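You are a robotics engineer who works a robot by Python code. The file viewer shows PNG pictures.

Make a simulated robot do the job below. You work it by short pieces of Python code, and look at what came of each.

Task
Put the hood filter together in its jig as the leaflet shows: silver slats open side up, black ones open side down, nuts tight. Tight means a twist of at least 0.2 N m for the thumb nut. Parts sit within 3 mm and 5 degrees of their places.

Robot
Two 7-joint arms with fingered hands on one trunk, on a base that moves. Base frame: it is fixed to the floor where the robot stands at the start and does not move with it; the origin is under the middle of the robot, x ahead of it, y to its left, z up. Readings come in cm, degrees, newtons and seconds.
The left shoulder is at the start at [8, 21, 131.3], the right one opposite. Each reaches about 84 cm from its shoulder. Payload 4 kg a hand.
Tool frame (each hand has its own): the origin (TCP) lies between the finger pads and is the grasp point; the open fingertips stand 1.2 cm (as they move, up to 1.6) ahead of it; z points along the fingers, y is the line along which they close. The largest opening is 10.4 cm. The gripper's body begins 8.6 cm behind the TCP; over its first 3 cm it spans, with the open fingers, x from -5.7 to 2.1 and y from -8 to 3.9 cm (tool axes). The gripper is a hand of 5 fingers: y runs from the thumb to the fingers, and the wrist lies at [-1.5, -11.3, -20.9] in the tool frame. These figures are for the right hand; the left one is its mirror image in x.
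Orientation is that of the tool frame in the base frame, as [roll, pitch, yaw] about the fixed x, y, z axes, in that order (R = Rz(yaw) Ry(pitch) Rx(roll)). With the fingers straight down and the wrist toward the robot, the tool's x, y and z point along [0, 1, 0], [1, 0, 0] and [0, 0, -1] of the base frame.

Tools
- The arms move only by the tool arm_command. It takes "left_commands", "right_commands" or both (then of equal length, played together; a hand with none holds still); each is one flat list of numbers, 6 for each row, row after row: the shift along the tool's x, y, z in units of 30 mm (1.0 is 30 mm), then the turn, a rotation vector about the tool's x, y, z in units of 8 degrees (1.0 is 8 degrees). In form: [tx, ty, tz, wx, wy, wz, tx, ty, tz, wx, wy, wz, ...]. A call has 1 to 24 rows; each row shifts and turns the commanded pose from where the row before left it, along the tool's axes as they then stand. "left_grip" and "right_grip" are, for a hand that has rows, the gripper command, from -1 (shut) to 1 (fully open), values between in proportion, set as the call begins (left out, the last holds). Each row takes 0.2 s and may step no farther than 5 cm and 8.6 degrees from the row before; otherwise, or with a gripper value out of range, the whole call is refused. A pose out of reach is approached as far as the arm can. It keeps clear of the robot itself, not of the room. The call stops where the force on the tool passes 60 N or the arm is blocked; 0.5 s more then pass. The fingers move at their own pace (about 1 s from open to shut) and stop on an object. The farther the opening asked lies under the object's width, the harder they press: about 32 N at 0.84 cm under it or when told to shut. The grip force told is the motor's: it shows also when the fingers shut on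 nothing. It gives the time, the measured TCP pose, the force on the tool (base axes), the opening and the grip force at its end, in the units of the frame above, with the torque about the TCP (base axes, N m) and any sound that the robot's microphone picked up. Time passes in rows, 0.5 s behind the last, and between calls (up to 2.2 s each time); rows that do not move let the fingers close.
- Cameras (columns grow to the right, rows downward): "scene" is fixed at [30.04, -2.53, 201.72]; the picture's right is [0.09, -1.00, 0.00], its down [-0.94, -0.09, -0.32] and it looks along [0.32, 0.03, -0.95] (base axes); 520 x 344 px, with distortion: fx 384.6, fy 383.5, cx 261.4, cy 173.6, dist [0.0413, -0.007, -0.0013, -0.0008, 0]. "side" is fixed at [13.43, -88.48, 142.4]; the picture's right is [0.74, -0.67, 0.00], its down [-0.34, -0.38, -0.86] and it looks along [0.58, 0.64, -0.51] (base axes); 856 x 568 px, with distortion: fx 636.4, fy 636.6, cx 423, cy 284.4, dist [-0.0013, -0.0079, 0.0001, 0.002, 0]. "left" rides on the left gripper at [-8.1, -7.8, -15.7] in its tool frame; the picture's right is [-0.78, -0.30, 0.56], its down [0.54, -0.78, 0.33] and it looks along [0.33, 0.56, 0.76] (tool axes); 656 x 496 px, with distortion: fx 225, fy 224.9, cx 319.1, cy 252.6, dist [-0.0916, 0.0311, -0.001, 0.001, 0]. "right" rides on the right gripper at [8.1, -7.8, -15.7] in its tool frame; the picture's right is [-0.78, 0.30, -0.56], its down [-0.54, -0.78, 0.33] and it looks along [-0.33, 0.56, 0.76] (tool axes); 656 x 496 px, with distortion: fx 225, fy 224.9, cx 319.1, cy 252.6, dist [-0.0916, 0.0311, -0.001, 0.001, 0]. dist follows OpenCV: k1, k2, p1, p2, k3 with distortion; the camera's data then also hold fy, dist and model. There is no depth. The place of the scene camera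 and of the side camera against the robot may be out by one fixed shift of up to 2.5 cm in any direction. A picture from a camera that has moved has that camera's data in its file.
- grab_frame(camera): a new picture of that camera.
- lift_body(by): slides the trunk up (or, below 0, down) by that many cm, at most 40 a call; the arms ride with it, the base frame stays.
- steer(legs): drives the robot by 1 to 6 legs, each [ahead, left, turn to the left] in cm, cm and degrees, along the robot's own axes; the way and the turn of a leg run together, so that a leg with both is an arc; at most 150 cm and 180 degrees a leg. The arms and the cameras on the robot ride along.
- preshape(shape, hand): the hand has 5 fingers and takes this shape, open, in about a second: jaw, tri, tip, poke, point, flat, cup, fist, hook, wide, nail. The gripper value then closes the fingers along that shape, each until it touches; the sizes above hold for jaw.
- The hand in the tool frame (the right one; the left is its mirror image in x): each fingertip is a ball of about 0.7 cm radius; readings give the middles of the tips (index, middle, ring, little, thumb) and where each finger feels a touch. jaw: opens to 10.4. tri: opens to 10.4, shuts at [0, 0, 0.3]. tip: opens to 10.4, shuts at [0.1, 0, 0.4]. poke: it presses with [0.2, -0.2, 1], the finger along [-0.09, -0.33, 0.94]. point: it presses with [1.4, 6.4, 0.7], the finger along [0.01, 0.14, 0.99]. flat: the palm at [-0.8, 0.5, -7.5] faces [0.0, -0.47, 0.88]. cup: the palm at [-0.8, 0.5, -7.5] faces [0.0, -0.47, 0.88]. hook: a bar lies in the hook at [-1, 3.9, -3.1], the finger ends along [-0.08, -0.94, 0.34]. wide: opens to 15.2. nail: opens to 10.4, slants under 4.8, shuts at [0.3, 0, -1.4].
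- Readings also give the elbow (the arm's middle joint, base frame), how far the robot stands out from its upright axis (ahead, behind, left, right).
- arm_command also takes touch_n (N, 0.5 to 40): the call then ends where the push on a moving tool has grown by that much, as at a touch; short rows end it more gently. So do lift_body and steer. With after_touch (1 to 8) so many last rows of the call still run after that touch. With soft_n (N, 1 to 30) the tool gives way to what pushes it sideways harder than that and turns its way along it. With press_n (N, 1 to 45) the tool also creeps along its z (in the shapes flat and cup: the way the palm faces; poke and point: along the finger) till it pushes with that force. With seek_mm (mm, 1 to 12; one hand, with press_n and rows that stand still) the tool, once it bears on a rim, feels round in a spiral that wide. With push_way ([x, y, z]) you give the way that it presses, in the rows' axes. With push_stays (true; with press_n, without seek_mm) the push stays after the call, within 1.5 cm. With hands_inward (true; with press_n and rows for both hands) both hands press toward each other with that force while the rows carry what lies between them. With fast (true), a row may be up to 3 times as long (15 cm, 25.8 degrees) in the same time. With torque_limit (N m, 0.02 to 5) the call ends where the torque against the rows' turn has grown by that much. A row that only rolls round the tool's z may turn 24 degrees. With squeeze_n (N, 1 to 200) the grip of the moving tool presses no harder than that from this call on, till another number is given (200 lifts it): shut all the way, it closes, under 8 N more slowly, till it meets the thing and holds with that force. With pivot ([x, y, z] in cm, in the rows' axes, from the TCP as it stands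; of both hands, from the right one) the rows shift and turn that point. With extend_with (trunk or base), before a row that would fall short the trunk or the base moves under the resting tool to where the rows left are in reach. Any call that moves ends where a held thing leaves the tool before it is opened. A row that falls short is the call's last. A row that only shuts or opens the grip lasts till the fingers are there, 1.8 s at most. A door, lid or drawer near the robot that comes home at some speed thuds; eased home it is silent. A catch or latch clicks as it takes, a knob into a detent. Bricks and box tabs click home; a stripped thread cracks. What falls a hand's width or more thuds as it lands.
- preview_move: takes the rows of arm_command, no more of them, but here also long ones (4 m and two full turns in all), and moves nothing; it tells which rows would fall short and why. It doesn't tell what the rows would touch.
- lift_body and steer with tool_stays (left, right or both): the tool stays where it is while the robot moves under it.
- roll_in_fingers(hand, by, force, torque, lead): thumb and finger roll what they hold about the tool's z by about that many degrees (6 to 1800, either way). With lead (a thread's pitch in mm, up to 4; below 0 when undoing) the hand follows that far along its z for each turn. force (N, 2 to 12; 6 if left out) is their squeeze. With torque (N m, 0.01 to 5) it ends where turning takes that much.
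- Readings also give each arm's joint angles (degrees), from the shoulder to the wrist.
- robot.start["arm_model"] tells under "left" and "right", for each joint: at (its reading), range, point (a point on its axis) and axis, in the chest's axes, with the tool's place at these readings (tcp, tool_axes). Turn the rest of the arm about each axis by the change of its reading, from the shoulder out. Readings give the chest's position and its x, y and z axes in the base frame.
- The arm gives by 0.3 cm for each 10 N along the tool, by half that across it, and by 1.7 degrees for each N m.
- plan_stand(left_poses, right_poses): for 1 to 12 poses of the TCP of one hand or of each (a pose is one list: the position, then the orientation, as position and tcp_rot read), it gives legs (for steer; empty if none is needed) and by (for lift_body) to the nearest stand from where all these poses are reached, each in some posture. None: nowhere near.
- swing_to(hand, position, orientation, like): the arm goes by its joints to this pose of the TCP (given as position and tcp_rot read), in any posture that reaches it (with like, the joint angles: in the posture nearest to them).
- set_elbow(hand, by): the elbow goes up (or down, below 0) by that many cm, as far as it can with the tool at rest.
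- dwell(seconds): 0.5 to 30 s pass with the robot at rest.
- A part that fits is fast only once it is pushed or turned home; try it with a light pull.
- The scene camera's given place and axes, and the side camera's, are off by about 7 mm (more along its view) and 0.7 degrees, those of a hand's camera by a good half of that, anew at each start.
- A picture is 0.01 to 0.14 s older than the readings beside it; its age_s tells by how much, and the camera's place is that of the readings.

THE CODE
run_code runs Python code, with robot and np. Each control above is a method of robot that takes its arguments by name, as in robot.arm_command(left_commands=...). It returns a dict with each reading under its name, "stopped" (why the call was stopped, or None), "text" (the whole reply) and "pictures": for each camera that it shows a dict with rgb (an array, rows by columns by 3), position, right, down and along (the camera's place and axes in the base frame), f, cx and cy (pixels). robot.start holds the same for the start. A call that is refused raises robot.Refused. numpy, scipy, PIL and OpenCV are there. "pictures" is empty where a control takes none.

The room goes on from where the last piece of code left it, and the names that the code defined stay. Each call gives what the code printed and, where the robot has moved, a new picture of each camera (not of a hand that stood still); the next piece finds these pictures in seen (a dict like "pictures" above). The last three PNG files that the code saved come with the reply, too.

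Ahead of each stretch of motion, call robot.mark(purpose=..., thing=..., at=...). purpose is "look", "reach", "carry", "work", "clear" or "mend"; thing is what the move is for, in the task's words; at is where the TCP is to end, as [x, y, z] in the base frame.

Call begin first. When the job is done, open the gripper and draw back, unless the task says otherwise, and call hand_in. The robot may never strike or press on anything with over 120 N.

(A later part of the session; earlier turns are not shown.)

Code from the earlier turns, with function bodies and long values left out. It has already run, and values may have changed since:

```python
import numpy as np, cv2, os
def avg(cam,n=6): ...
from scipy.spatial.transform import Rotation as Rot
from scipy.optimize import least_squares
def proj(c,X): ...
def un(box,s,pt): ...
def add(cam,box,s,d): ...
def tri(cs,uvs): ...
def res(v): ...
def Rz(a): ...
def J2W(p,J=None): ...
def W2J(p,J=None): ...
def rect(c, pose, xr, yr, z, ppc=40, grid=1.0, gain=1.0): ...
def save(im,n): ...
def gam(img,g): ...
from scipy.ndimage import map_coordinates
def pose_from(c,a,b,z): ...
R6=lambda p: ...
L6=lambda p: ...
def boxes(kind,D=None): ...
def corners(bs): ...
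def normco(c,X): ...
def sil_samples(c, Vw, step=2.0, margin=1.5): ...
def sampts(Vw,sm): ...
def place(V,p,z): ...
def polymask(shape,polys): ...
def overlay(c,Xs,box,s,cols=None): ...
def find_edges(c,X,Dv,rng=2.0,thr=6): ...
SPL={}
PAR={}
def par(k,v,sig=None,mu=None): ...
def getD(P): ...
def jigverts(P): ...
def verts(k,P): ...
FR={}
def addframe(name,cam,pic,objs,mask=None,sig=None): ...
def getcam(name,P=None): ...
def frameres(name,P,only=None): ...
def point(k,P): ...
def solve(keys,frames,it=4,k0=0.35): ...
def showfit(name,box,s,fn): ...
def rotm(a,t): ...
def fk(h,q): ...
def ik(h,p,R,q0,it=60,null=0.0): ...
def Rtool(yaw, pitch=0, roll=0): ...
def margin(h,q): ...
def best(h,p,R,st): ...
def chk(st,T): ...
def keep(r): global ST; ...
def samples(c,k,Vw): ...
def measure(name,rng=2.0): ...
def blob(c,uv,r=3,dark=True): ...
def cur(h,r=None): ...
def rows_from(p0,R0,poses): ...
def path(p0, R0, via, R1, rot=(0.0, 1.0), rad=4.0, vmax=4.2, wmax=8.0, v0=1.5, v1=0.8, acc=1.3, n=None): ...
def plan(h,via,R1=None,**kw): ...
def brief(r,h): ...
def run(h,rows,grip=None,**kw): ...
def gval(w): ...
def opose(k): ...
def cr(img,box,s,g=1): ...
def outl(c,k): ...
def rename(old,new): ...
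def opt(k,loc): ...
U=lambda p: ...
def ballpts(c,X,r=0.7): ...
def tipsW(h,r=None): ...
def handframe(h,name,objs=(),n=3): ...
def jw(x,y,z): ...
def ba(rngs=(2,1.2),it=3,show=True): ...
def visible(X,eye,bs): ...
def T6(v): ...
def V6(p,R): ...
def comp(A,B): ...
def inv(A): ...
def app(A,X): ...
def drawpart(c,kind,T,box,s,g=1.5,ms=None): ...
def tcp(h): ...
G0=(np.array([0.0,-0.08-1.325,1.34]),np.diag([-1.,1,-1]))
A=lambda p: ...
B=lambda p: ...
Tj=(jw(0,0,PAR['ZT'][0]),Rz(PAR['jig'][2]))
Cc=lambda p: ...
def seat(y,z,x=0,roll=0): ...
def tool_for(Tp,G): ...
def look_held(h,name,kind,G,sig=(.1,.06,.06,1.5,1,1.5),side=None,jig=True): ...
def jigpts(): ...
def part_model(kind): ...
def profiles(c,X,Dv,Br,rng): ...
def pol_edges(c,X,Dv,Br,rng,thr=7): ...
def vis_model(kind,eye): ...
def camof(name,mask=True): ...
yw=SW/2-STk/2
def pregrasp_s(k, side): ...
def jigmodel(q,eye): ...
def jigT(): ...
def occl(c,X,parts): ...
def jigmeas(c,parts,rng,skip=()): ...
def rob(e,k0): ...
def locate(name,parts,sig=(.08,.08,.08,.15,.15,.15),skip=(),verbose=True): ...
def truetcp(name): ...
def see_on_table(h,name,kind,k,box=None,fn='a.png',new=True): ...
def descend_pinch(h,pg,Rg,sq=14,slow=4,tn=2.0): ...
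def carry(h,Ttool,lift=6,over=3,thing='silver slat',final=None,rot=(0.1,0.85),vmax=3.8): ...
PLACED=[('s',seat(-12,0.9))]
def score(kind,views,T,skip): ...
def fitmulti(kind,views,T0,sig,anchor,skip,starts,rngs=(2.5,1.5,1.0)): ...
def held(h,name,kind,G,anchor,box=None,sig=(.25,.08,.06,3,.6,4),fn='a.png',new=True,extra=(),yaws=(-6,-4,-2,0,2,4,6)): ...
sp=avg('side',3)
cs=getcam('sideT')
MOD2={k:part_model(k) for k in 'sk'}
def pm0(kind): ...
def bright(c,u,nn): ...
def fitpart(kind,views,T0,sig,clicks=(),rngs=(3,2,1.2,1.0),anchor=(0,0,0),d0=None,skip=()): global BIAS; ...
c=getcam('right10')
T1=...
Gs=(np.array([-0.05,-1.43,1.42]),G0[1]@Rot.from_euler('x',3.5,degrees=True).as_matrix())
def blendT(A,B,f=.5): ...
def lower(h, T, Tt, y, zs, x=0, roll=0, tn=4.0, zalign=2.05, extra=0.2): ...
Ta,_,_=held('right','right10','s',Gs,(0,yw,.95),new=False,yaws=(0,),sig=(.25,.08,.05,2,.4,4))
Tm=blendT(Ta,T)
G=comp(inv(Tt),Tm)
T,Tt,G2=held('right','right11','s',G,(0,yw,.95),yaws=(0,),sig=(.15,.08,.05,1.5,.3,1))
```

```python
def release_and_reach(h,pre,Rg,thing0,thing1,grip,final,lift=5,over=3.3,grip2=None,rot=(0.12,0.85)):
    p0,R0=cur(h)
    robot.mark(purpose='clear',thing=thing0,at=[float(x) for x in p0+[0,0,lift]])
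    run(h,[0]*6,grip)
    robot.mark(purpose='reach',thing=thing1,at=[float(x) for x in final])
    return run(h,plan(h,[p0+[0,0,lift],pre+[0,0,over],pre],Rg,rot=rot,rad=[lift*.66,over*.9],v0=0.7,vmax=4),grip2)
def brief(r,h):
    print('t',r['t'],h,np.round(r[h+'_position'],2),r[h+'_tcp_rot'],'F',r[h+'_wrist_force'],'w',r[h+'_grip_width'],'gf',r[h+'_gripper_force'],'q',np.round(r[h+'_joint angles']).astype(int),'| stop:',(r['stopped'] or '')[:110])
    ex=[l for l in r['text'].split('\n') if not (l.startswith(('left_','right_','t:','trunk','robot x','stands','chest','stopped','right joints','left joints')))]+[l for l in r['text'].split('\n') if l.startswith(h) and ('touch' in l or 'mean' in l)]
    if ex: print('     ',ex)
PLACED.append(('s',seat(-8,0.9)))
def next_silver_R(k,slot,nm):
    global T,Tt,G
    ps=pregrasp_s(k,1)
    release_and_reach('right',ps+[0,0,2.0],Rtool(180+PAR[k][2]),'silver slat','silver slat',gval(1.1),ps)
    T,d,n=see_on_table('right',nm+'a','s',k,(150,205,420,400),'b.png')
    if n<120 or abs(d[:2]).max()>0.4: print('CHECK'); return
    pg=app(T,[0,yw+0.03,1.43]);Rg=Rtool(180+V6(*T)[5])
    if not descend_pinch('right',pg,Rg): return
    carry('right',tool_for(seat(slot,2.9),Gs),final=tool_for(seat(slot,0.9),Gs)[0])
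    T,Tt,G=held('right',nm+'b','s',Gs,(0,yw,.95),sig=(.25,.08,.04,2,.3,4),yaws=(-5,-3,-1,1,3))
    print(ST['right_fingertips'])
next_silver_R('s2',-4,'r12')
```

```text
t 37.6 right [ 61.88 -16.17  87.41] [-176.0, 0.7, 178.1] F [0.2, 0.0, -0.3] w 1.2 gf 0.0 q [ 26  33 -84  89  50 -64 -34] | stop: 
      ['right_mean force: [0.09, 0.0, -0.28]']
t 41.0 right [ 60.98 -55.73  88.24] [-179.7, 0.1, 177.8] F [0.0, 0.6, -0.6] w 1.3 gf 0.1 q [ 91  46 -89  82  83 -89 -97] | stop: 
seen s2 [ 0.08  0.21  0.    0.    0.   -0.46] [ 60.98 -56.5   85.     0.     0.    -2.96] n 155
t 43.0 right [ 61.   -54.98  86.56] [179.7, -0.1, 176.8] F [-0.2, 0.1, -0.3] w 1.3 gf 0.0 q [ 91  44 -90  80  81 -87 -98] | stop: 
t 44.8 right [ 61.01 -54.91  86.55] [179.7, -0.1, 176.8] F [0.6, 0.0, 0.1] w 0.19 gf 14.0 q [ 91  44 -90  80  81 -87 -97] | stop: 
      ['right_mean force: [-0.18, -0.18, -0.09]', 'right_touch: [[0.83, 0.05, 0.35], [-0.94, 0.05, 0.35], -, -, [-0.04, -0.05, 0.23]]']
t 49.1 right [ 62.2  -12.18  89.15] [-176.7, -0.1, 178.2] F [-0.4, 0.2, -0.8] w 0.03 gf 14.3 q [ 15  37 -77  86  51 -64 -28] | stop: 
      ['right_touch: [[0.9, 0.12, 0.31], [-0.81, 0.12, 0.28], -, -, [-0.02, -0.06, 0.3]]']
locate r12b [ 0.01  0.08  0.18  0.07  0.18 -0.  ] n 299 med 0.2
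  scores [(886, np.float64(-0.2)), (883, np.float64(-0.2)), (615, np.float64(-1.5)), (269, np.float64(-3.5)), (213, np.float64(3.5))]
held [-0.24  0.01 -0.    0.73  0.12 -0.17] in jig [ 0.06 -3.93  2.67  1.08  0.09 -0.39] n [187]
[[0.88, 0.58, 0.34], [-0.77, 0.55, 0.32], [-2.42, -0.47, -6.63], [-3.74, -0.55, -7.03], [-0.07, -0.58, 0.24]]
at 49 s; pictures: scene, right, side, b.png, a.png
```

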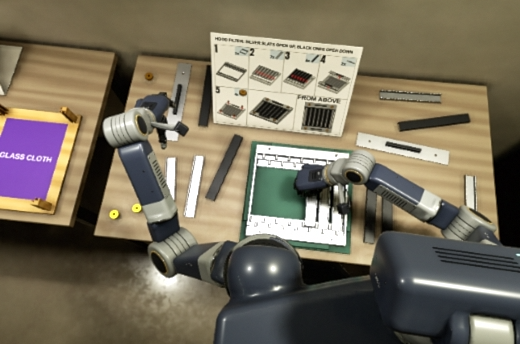

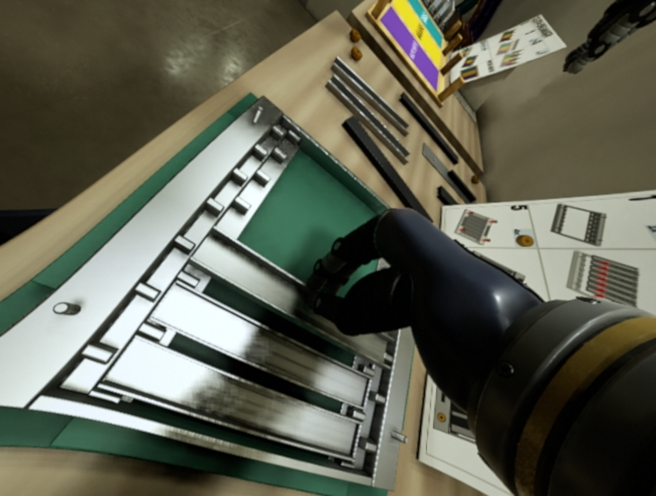

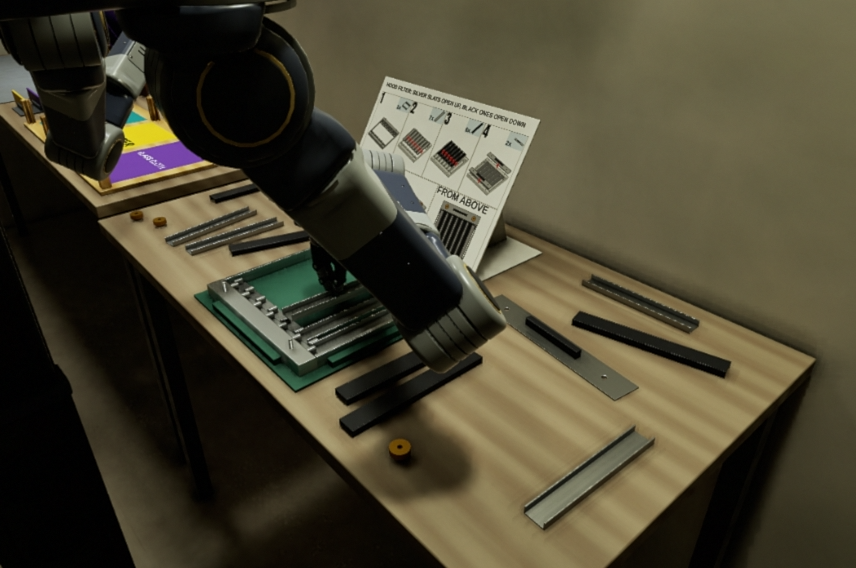

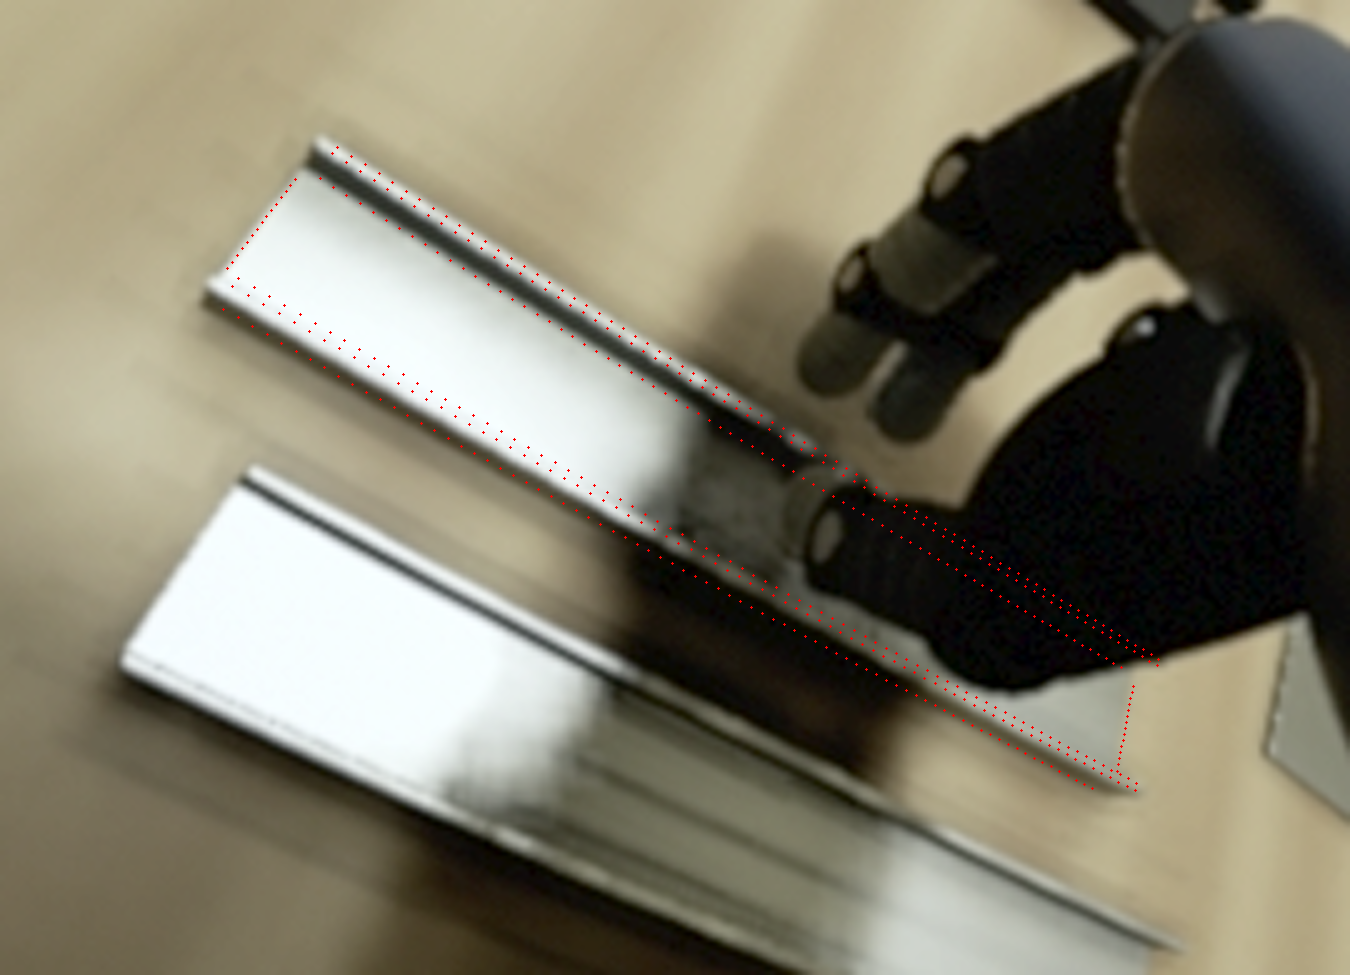

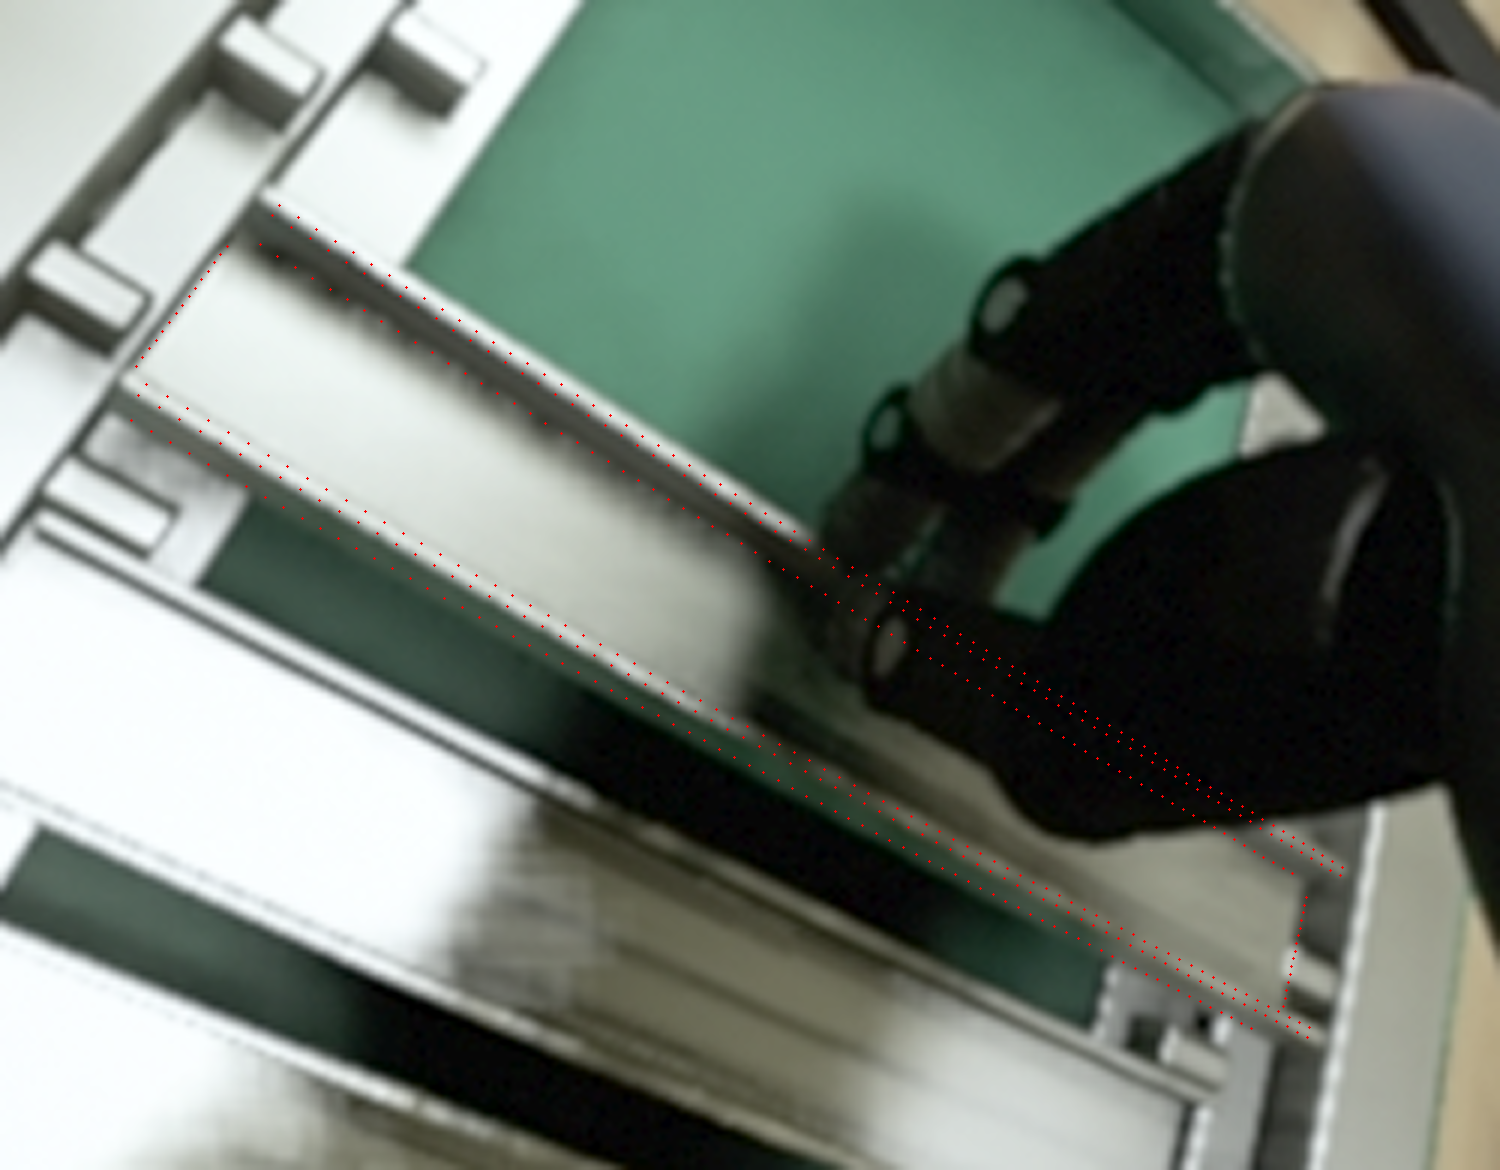

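```python
r=lower('right',T,Tt,-4,0.9,x=-0.02)
T,Tt,G2=held('right','r12c','s',G,(0,yw,.95),yaws=(0,),sig=(.15,.08,.03,1.5,.2,1))
```

```text
t 52.1 right [ 61.95 -12.2   87.33] [-175.4, -0.2, 178.9] F [0.0, -0.3, 1.3] w 0.0 gf 13.8 q [ 14  37 -79  83  51 -62 -29] | stop: stopped in row 11 (right hand): the force on the tool changed by as much as was asked; the commanded pose now 
      ['right_touch: [[0.88, 0.04, 0.42], [-0.82, 0.15, 0.26], -, -, [0.14, -0.15, 0.28]]']
locate r12c [-0.04  0.07  0.14  0.12  0.18 -0.03] n 283 med 0.22
  scores [(1127, np.float64(-0.3))]
held [ 0.17  0.02  0.03  0.65 -0.08 -0.29] in jig [-0.07 -3.98  0.91  0.46  0.12  0.06] n [203]
at 52 s; pictures: scene, right, side, a.png
```

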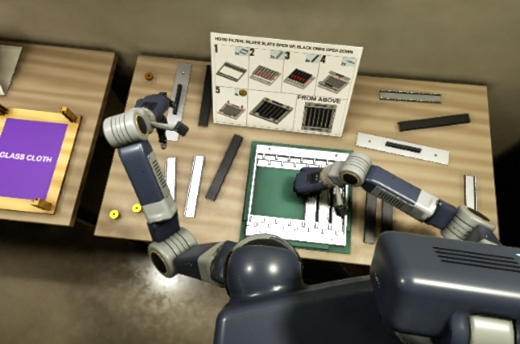

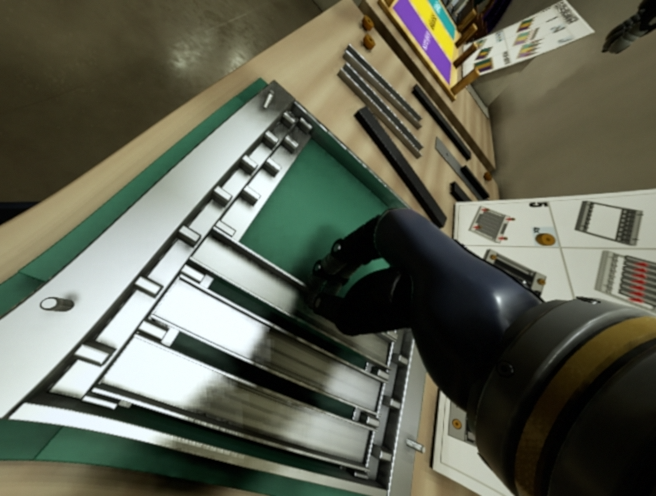

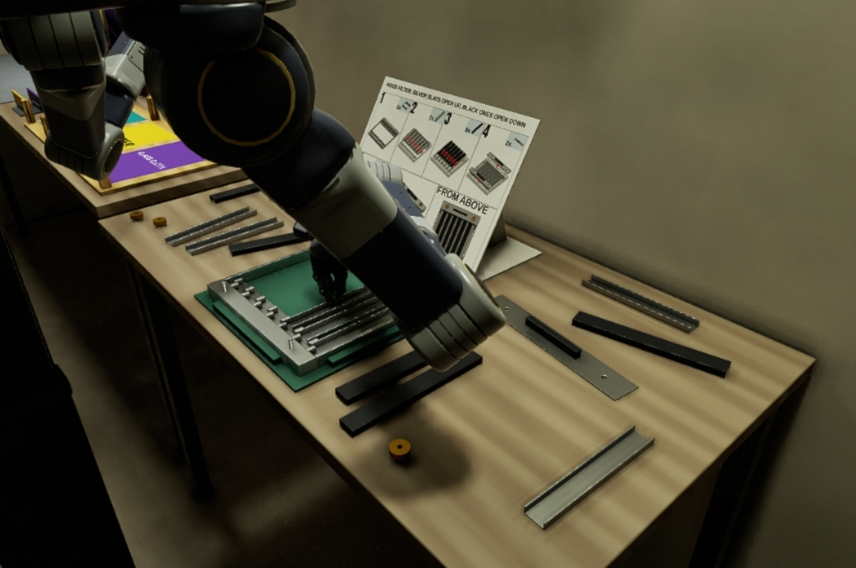

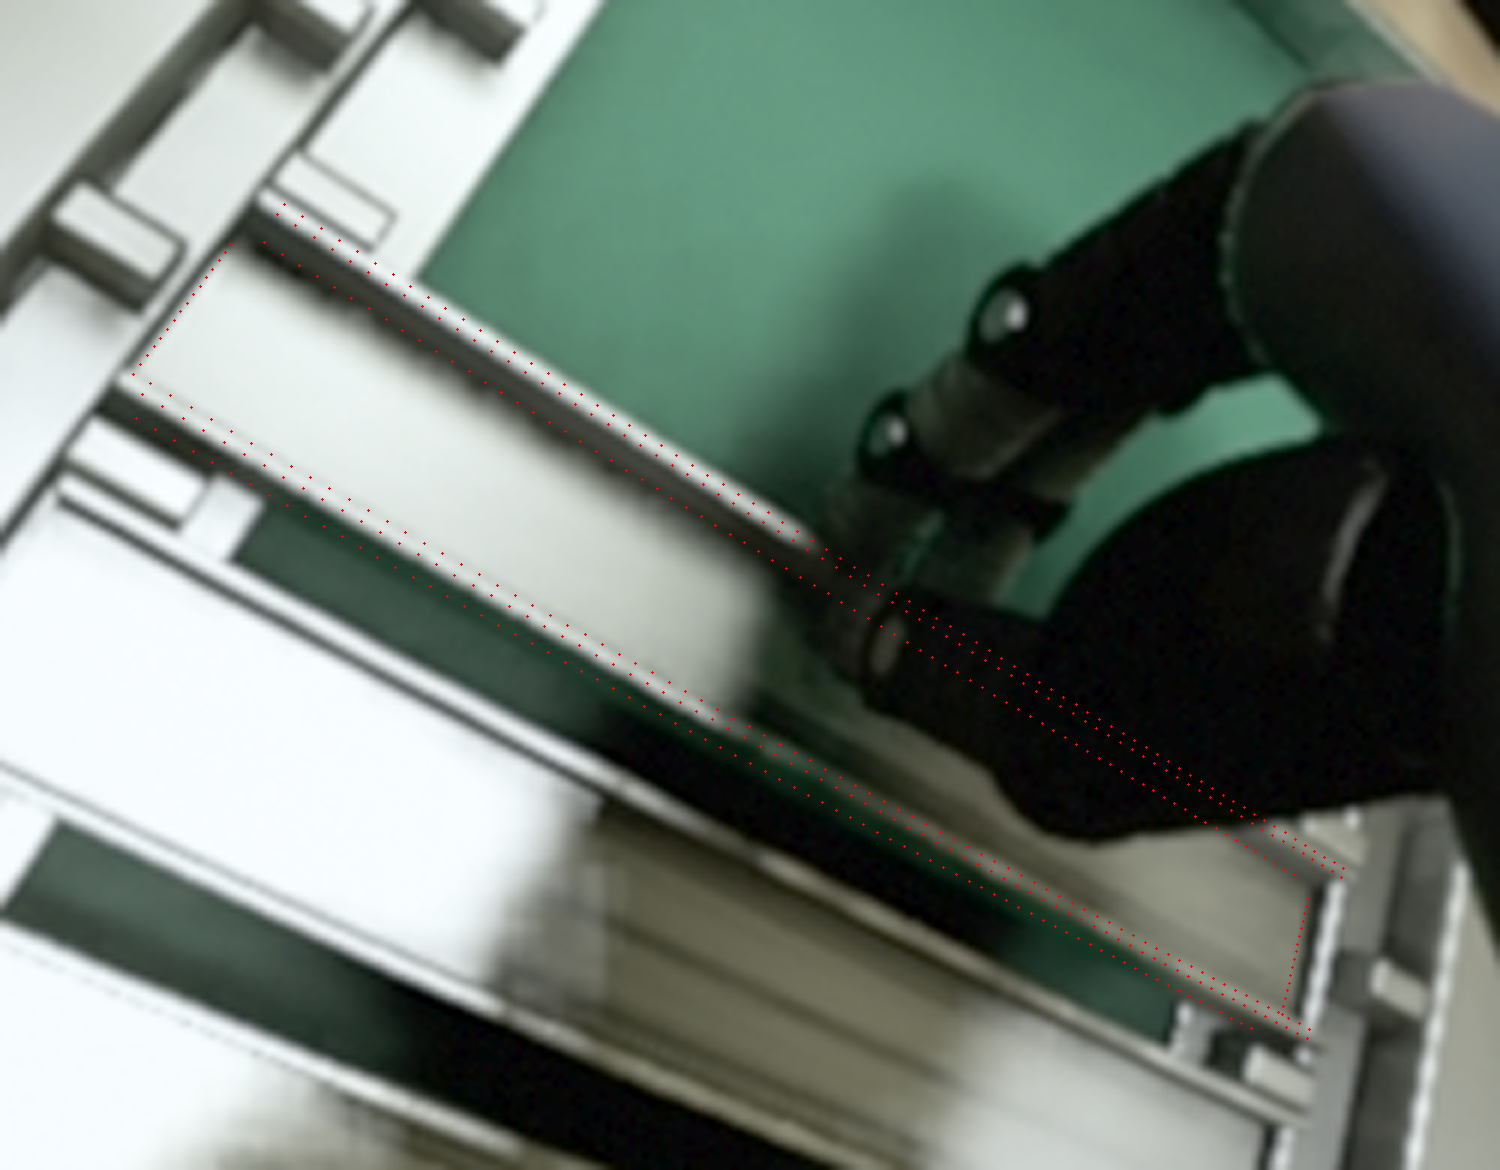

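```python
PLACED.append(('s',seat(-4,0.9)))
def descend_pinch(h,pg,Rg,sq=14,slow=3,tn=2.0,extra=1):
    p0,R0=cur(h)
    poses=path(p0,R0,[pg+[0,0,0.1*slow]],Rg,vmax=0.5,v0=.5,v1=.3,rot=(0,.7))
    for i,(p,R) in enumerate(poses):
        f=min(1,(i+1)/2); p[:2]=p0[:2]+f*(pg[:2]-p0[:2])
    poses+=[(pg+[0,0,0.1*i],Rg) for i in range(slow-1,-1-extra,-1)]
    r=run(h,rows_from(p0,R0,poses),touch_n=tn)
    if r[h+'_position'][2]>pg[2]+0.25: print('STOPPED HIGH'); return False
    r=run(h,[0]*6,-1,squeeze_n=sq); return True
next_silver_R('s3',0,'r13')
```

```text
t 53.6 right [ 62.02 -12.14  87.26] [-175.4, -0.2, 178.9] F [0.2, 0.8, 0.1] w 1.2 gf 0.1 q [ 14  37 -79  83  51 -62 -29] | stop: 
      ['right_mean force: [0.08, -0.31, 0.41]']
t 57.8 right [ 62.61 -60.58  88.46] [-180.0, 0.3, 176.6] F [-0.2, -0.2, 0.2] w 1.22 gf 0.1 q [  86   49  -83   71   85  -91 -103] | stop: 
seen s3 [ 0.    0.09 -0.02  0.01  0.01 -0.54] [ 62.69 -61.78  84.98   0.01   0.01  -4.12] n 191
t 60.1 right [ 62.8  -60.32  86.33] [-179.9, 0.1, 175.5] F [0.4, -0.4, 2.0] w 1.23 gf 0.0 q [  85   47  -83   69   84  -89 -104] | stop: stopped in row 8 (right hand): the force on the tool changed by as much as was asked; the commanded pose now l
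      ['right_touch: [-, -, -, -, [0.44, -1.77, 1.18]]']
t 61.2 right [ 62.78 -60.35  86.3 ] [-179.9, 0.1, 175.5] F [0.0, -0.4, 0.0] w 0.06 gf 13.6 q [  85   47  -83   69   84  -89 -104] | stop: 
      ['right_mean force: [0.21, -0.41, 1.56]', 'right_touch: [[0.99, 0.05, 0.37], [-0.93, 0.17, 0.31], -, -, [0.11, -0.23, 0.43]]']
t 65.3 right [61.97 -8.11 89.19] [-176.6, -0.3, 178.8] F [0.2, -0.9, -0.2] w 0.01 gf 14.0 q [  4  40 -74  80  51 -61 -24] | stop: 
      ['right_touch: [[0.81, 0.12, 0.37], [-0.82, 0.09, 0.34], -, -, [-0.02, -0.06, 0.24]]']
locate r13b [-0.05  0.04 -0.04  0.07 -0.03  0.03] n 223 med 0.14
  scores [(728, np.float64(-0.9)), (459, np.float64(-3.5)), (425, np.float64(-3.7)), (279, np.float64(0.2)), (175, np.float64(3.7))]
held [ 0.04  0.09  0.02 -3.01 -0.15 -0.95] in jig [-0.2   0.02  2.95 -2.87  0.18 -0.54] n [138]
[[0.86, 0.63, 0.38], [-0.82, 0.62, 0.32], [-2.42, -0.48, -6.57], [-3.61, -0.47, -6.94], [0.02, -0.59, 0.13]]
at 65 s; pictures: scene, right, side, b.png, a.png
```

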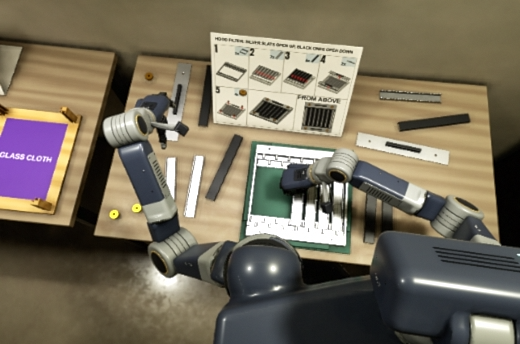

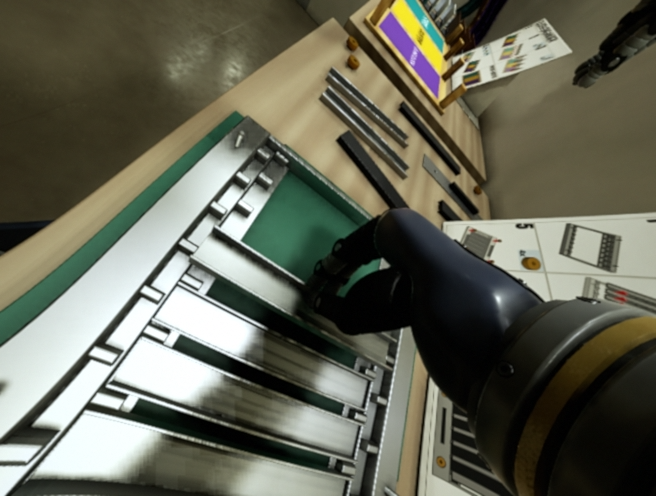

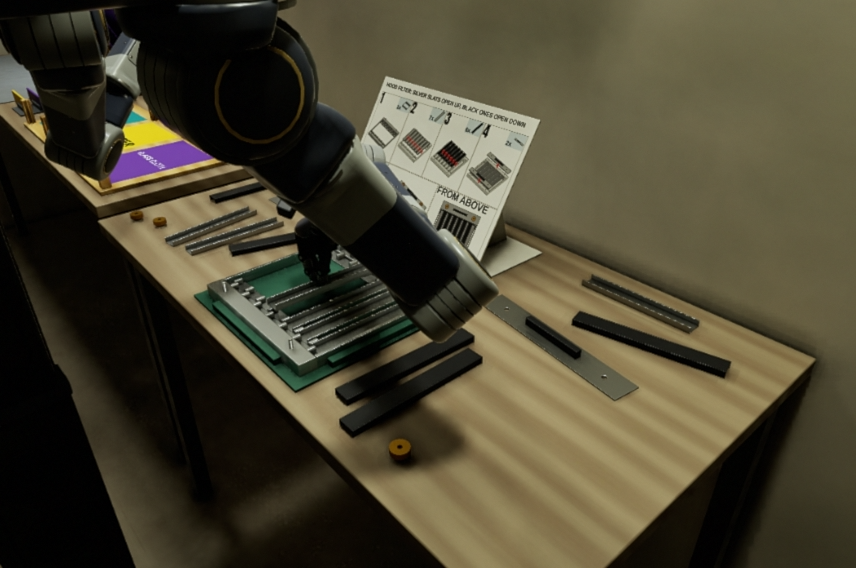

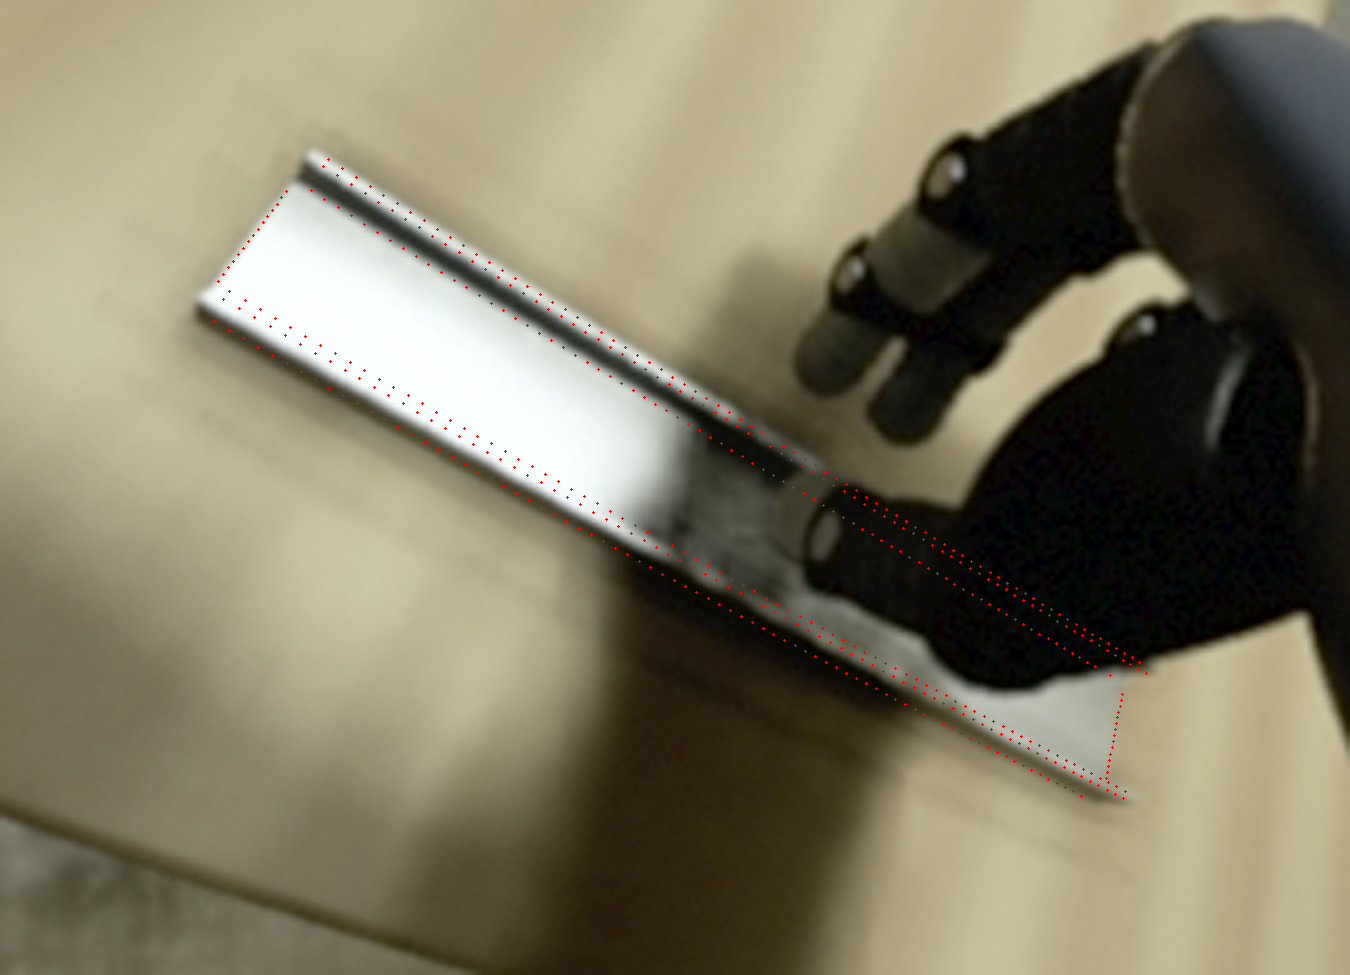

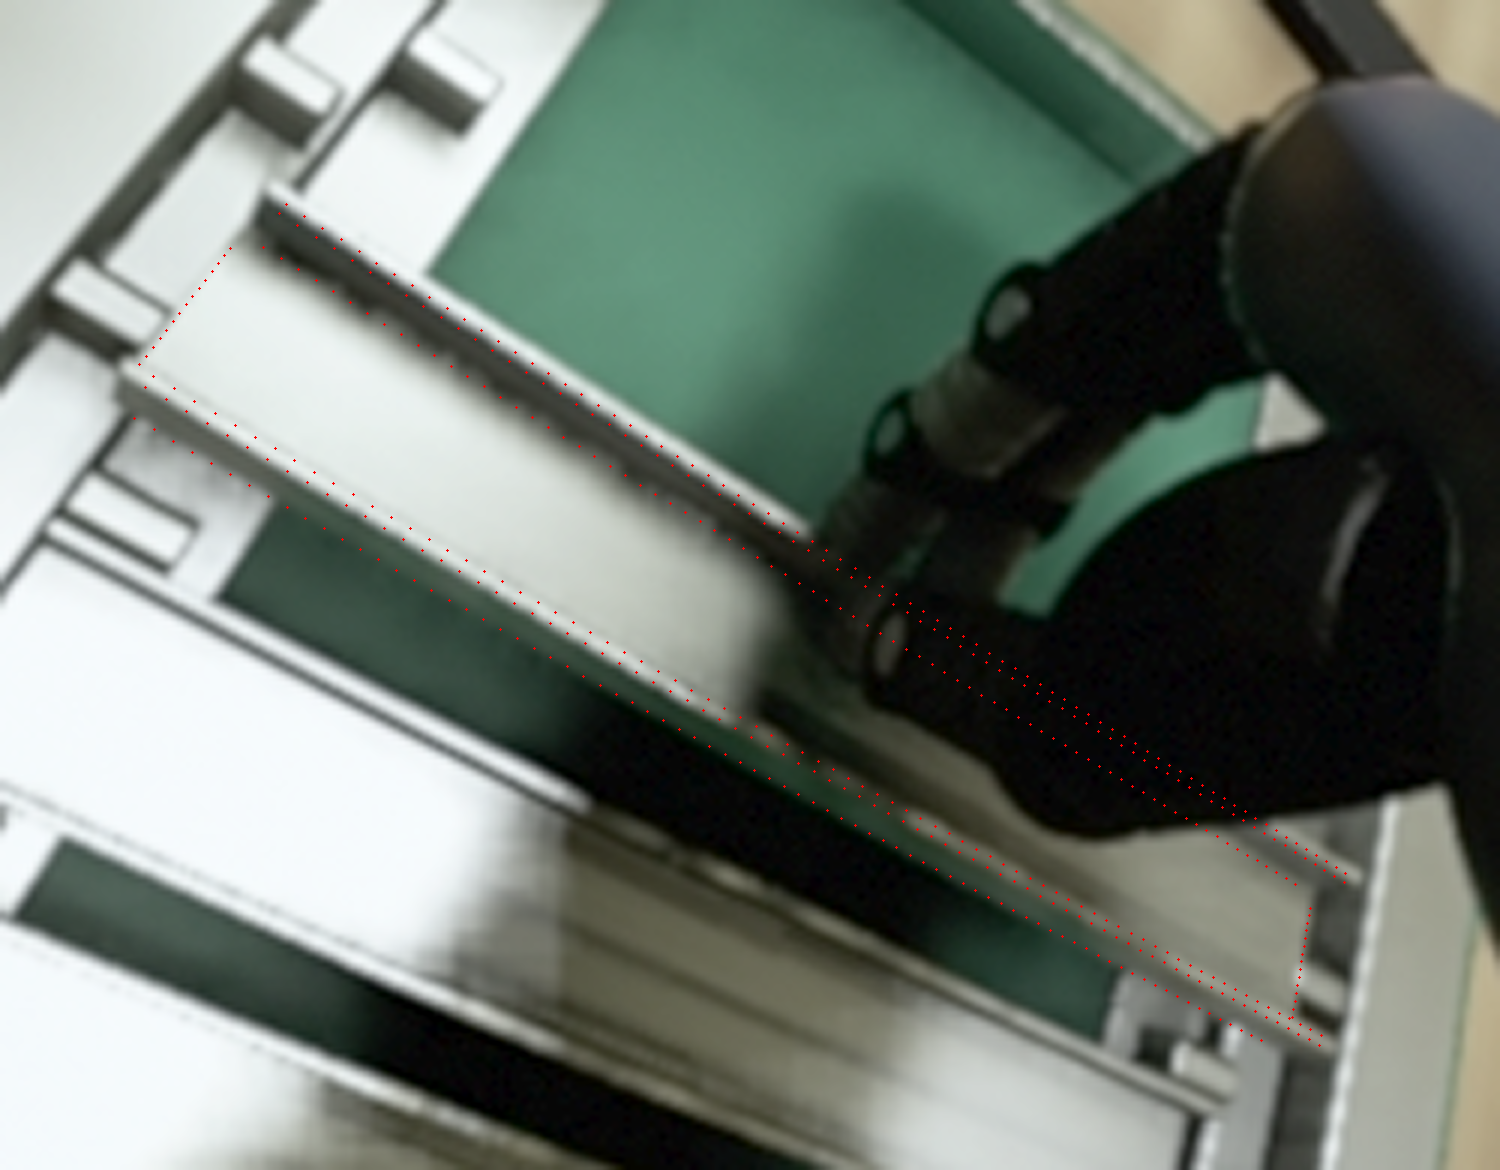

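```python
Gs2=(Gs[0]+[0,0,-0.08],Gs[1])
T,Tt,G=held('right','r13b','s',Gs2,(0,yw,.95),sig=(.25,.08,.04,1.2,.3,4),yaws=(-1.5,-.7,0),new=False,fn='b.png')
r=lower('right',T,Tt,0,0.9,x=0.02)
T,Tt,G2=held('right','r13c','s',G,(0,yw,.95),yaws=(0,),sig=(.15,.08,.03,1.5,.2,1))
```

```text
locate r13b [-0.05  0.04 -0.04  0.07 -0.03  0.03] n 224 med 0.14
  scores [(844, np.float64(-0.9)), (842, np.float64(-0.9)), (828, np.float64(-0.9))]
held [ 0.04  0.12  0.03 -0.36 -0.03 -0.93] in jig [-0.2   0.09  2.97 -0.22  0.32 -0.52] n [174]
t 67.8 right [62.2  -8.26 87.61] [-176.6, 0.4, 179.0] F [-0.6, -0.8, 0.0] w 0.01 gf 13.5 q [  4  39 -74  78  51 -59 -27] | stop: stopped in row 10 (right hand): the force on the tool changed by as much as was asked; the commanded pose now 
      ['right_touch: [[0.93, 0.15, 0.34], [-1.08, 0.03, 0.31], -, -, [-0.08, -0.06, 0.18]]']
locate r13c [ 0.03  0.01 -0.06  0.03  0.13 -0.02] n 203 med 0.13
  scores [(1220, np.float64(0.8))]
held [-0.15 -0.09  0.03 -0.05 -0.13  0.77] in jig [ 0.02 -0.09  1.51 -0.22 -0.66  0.42] n [199]
at 68 s; pictures: scene, right, side, b.png, a.png
```

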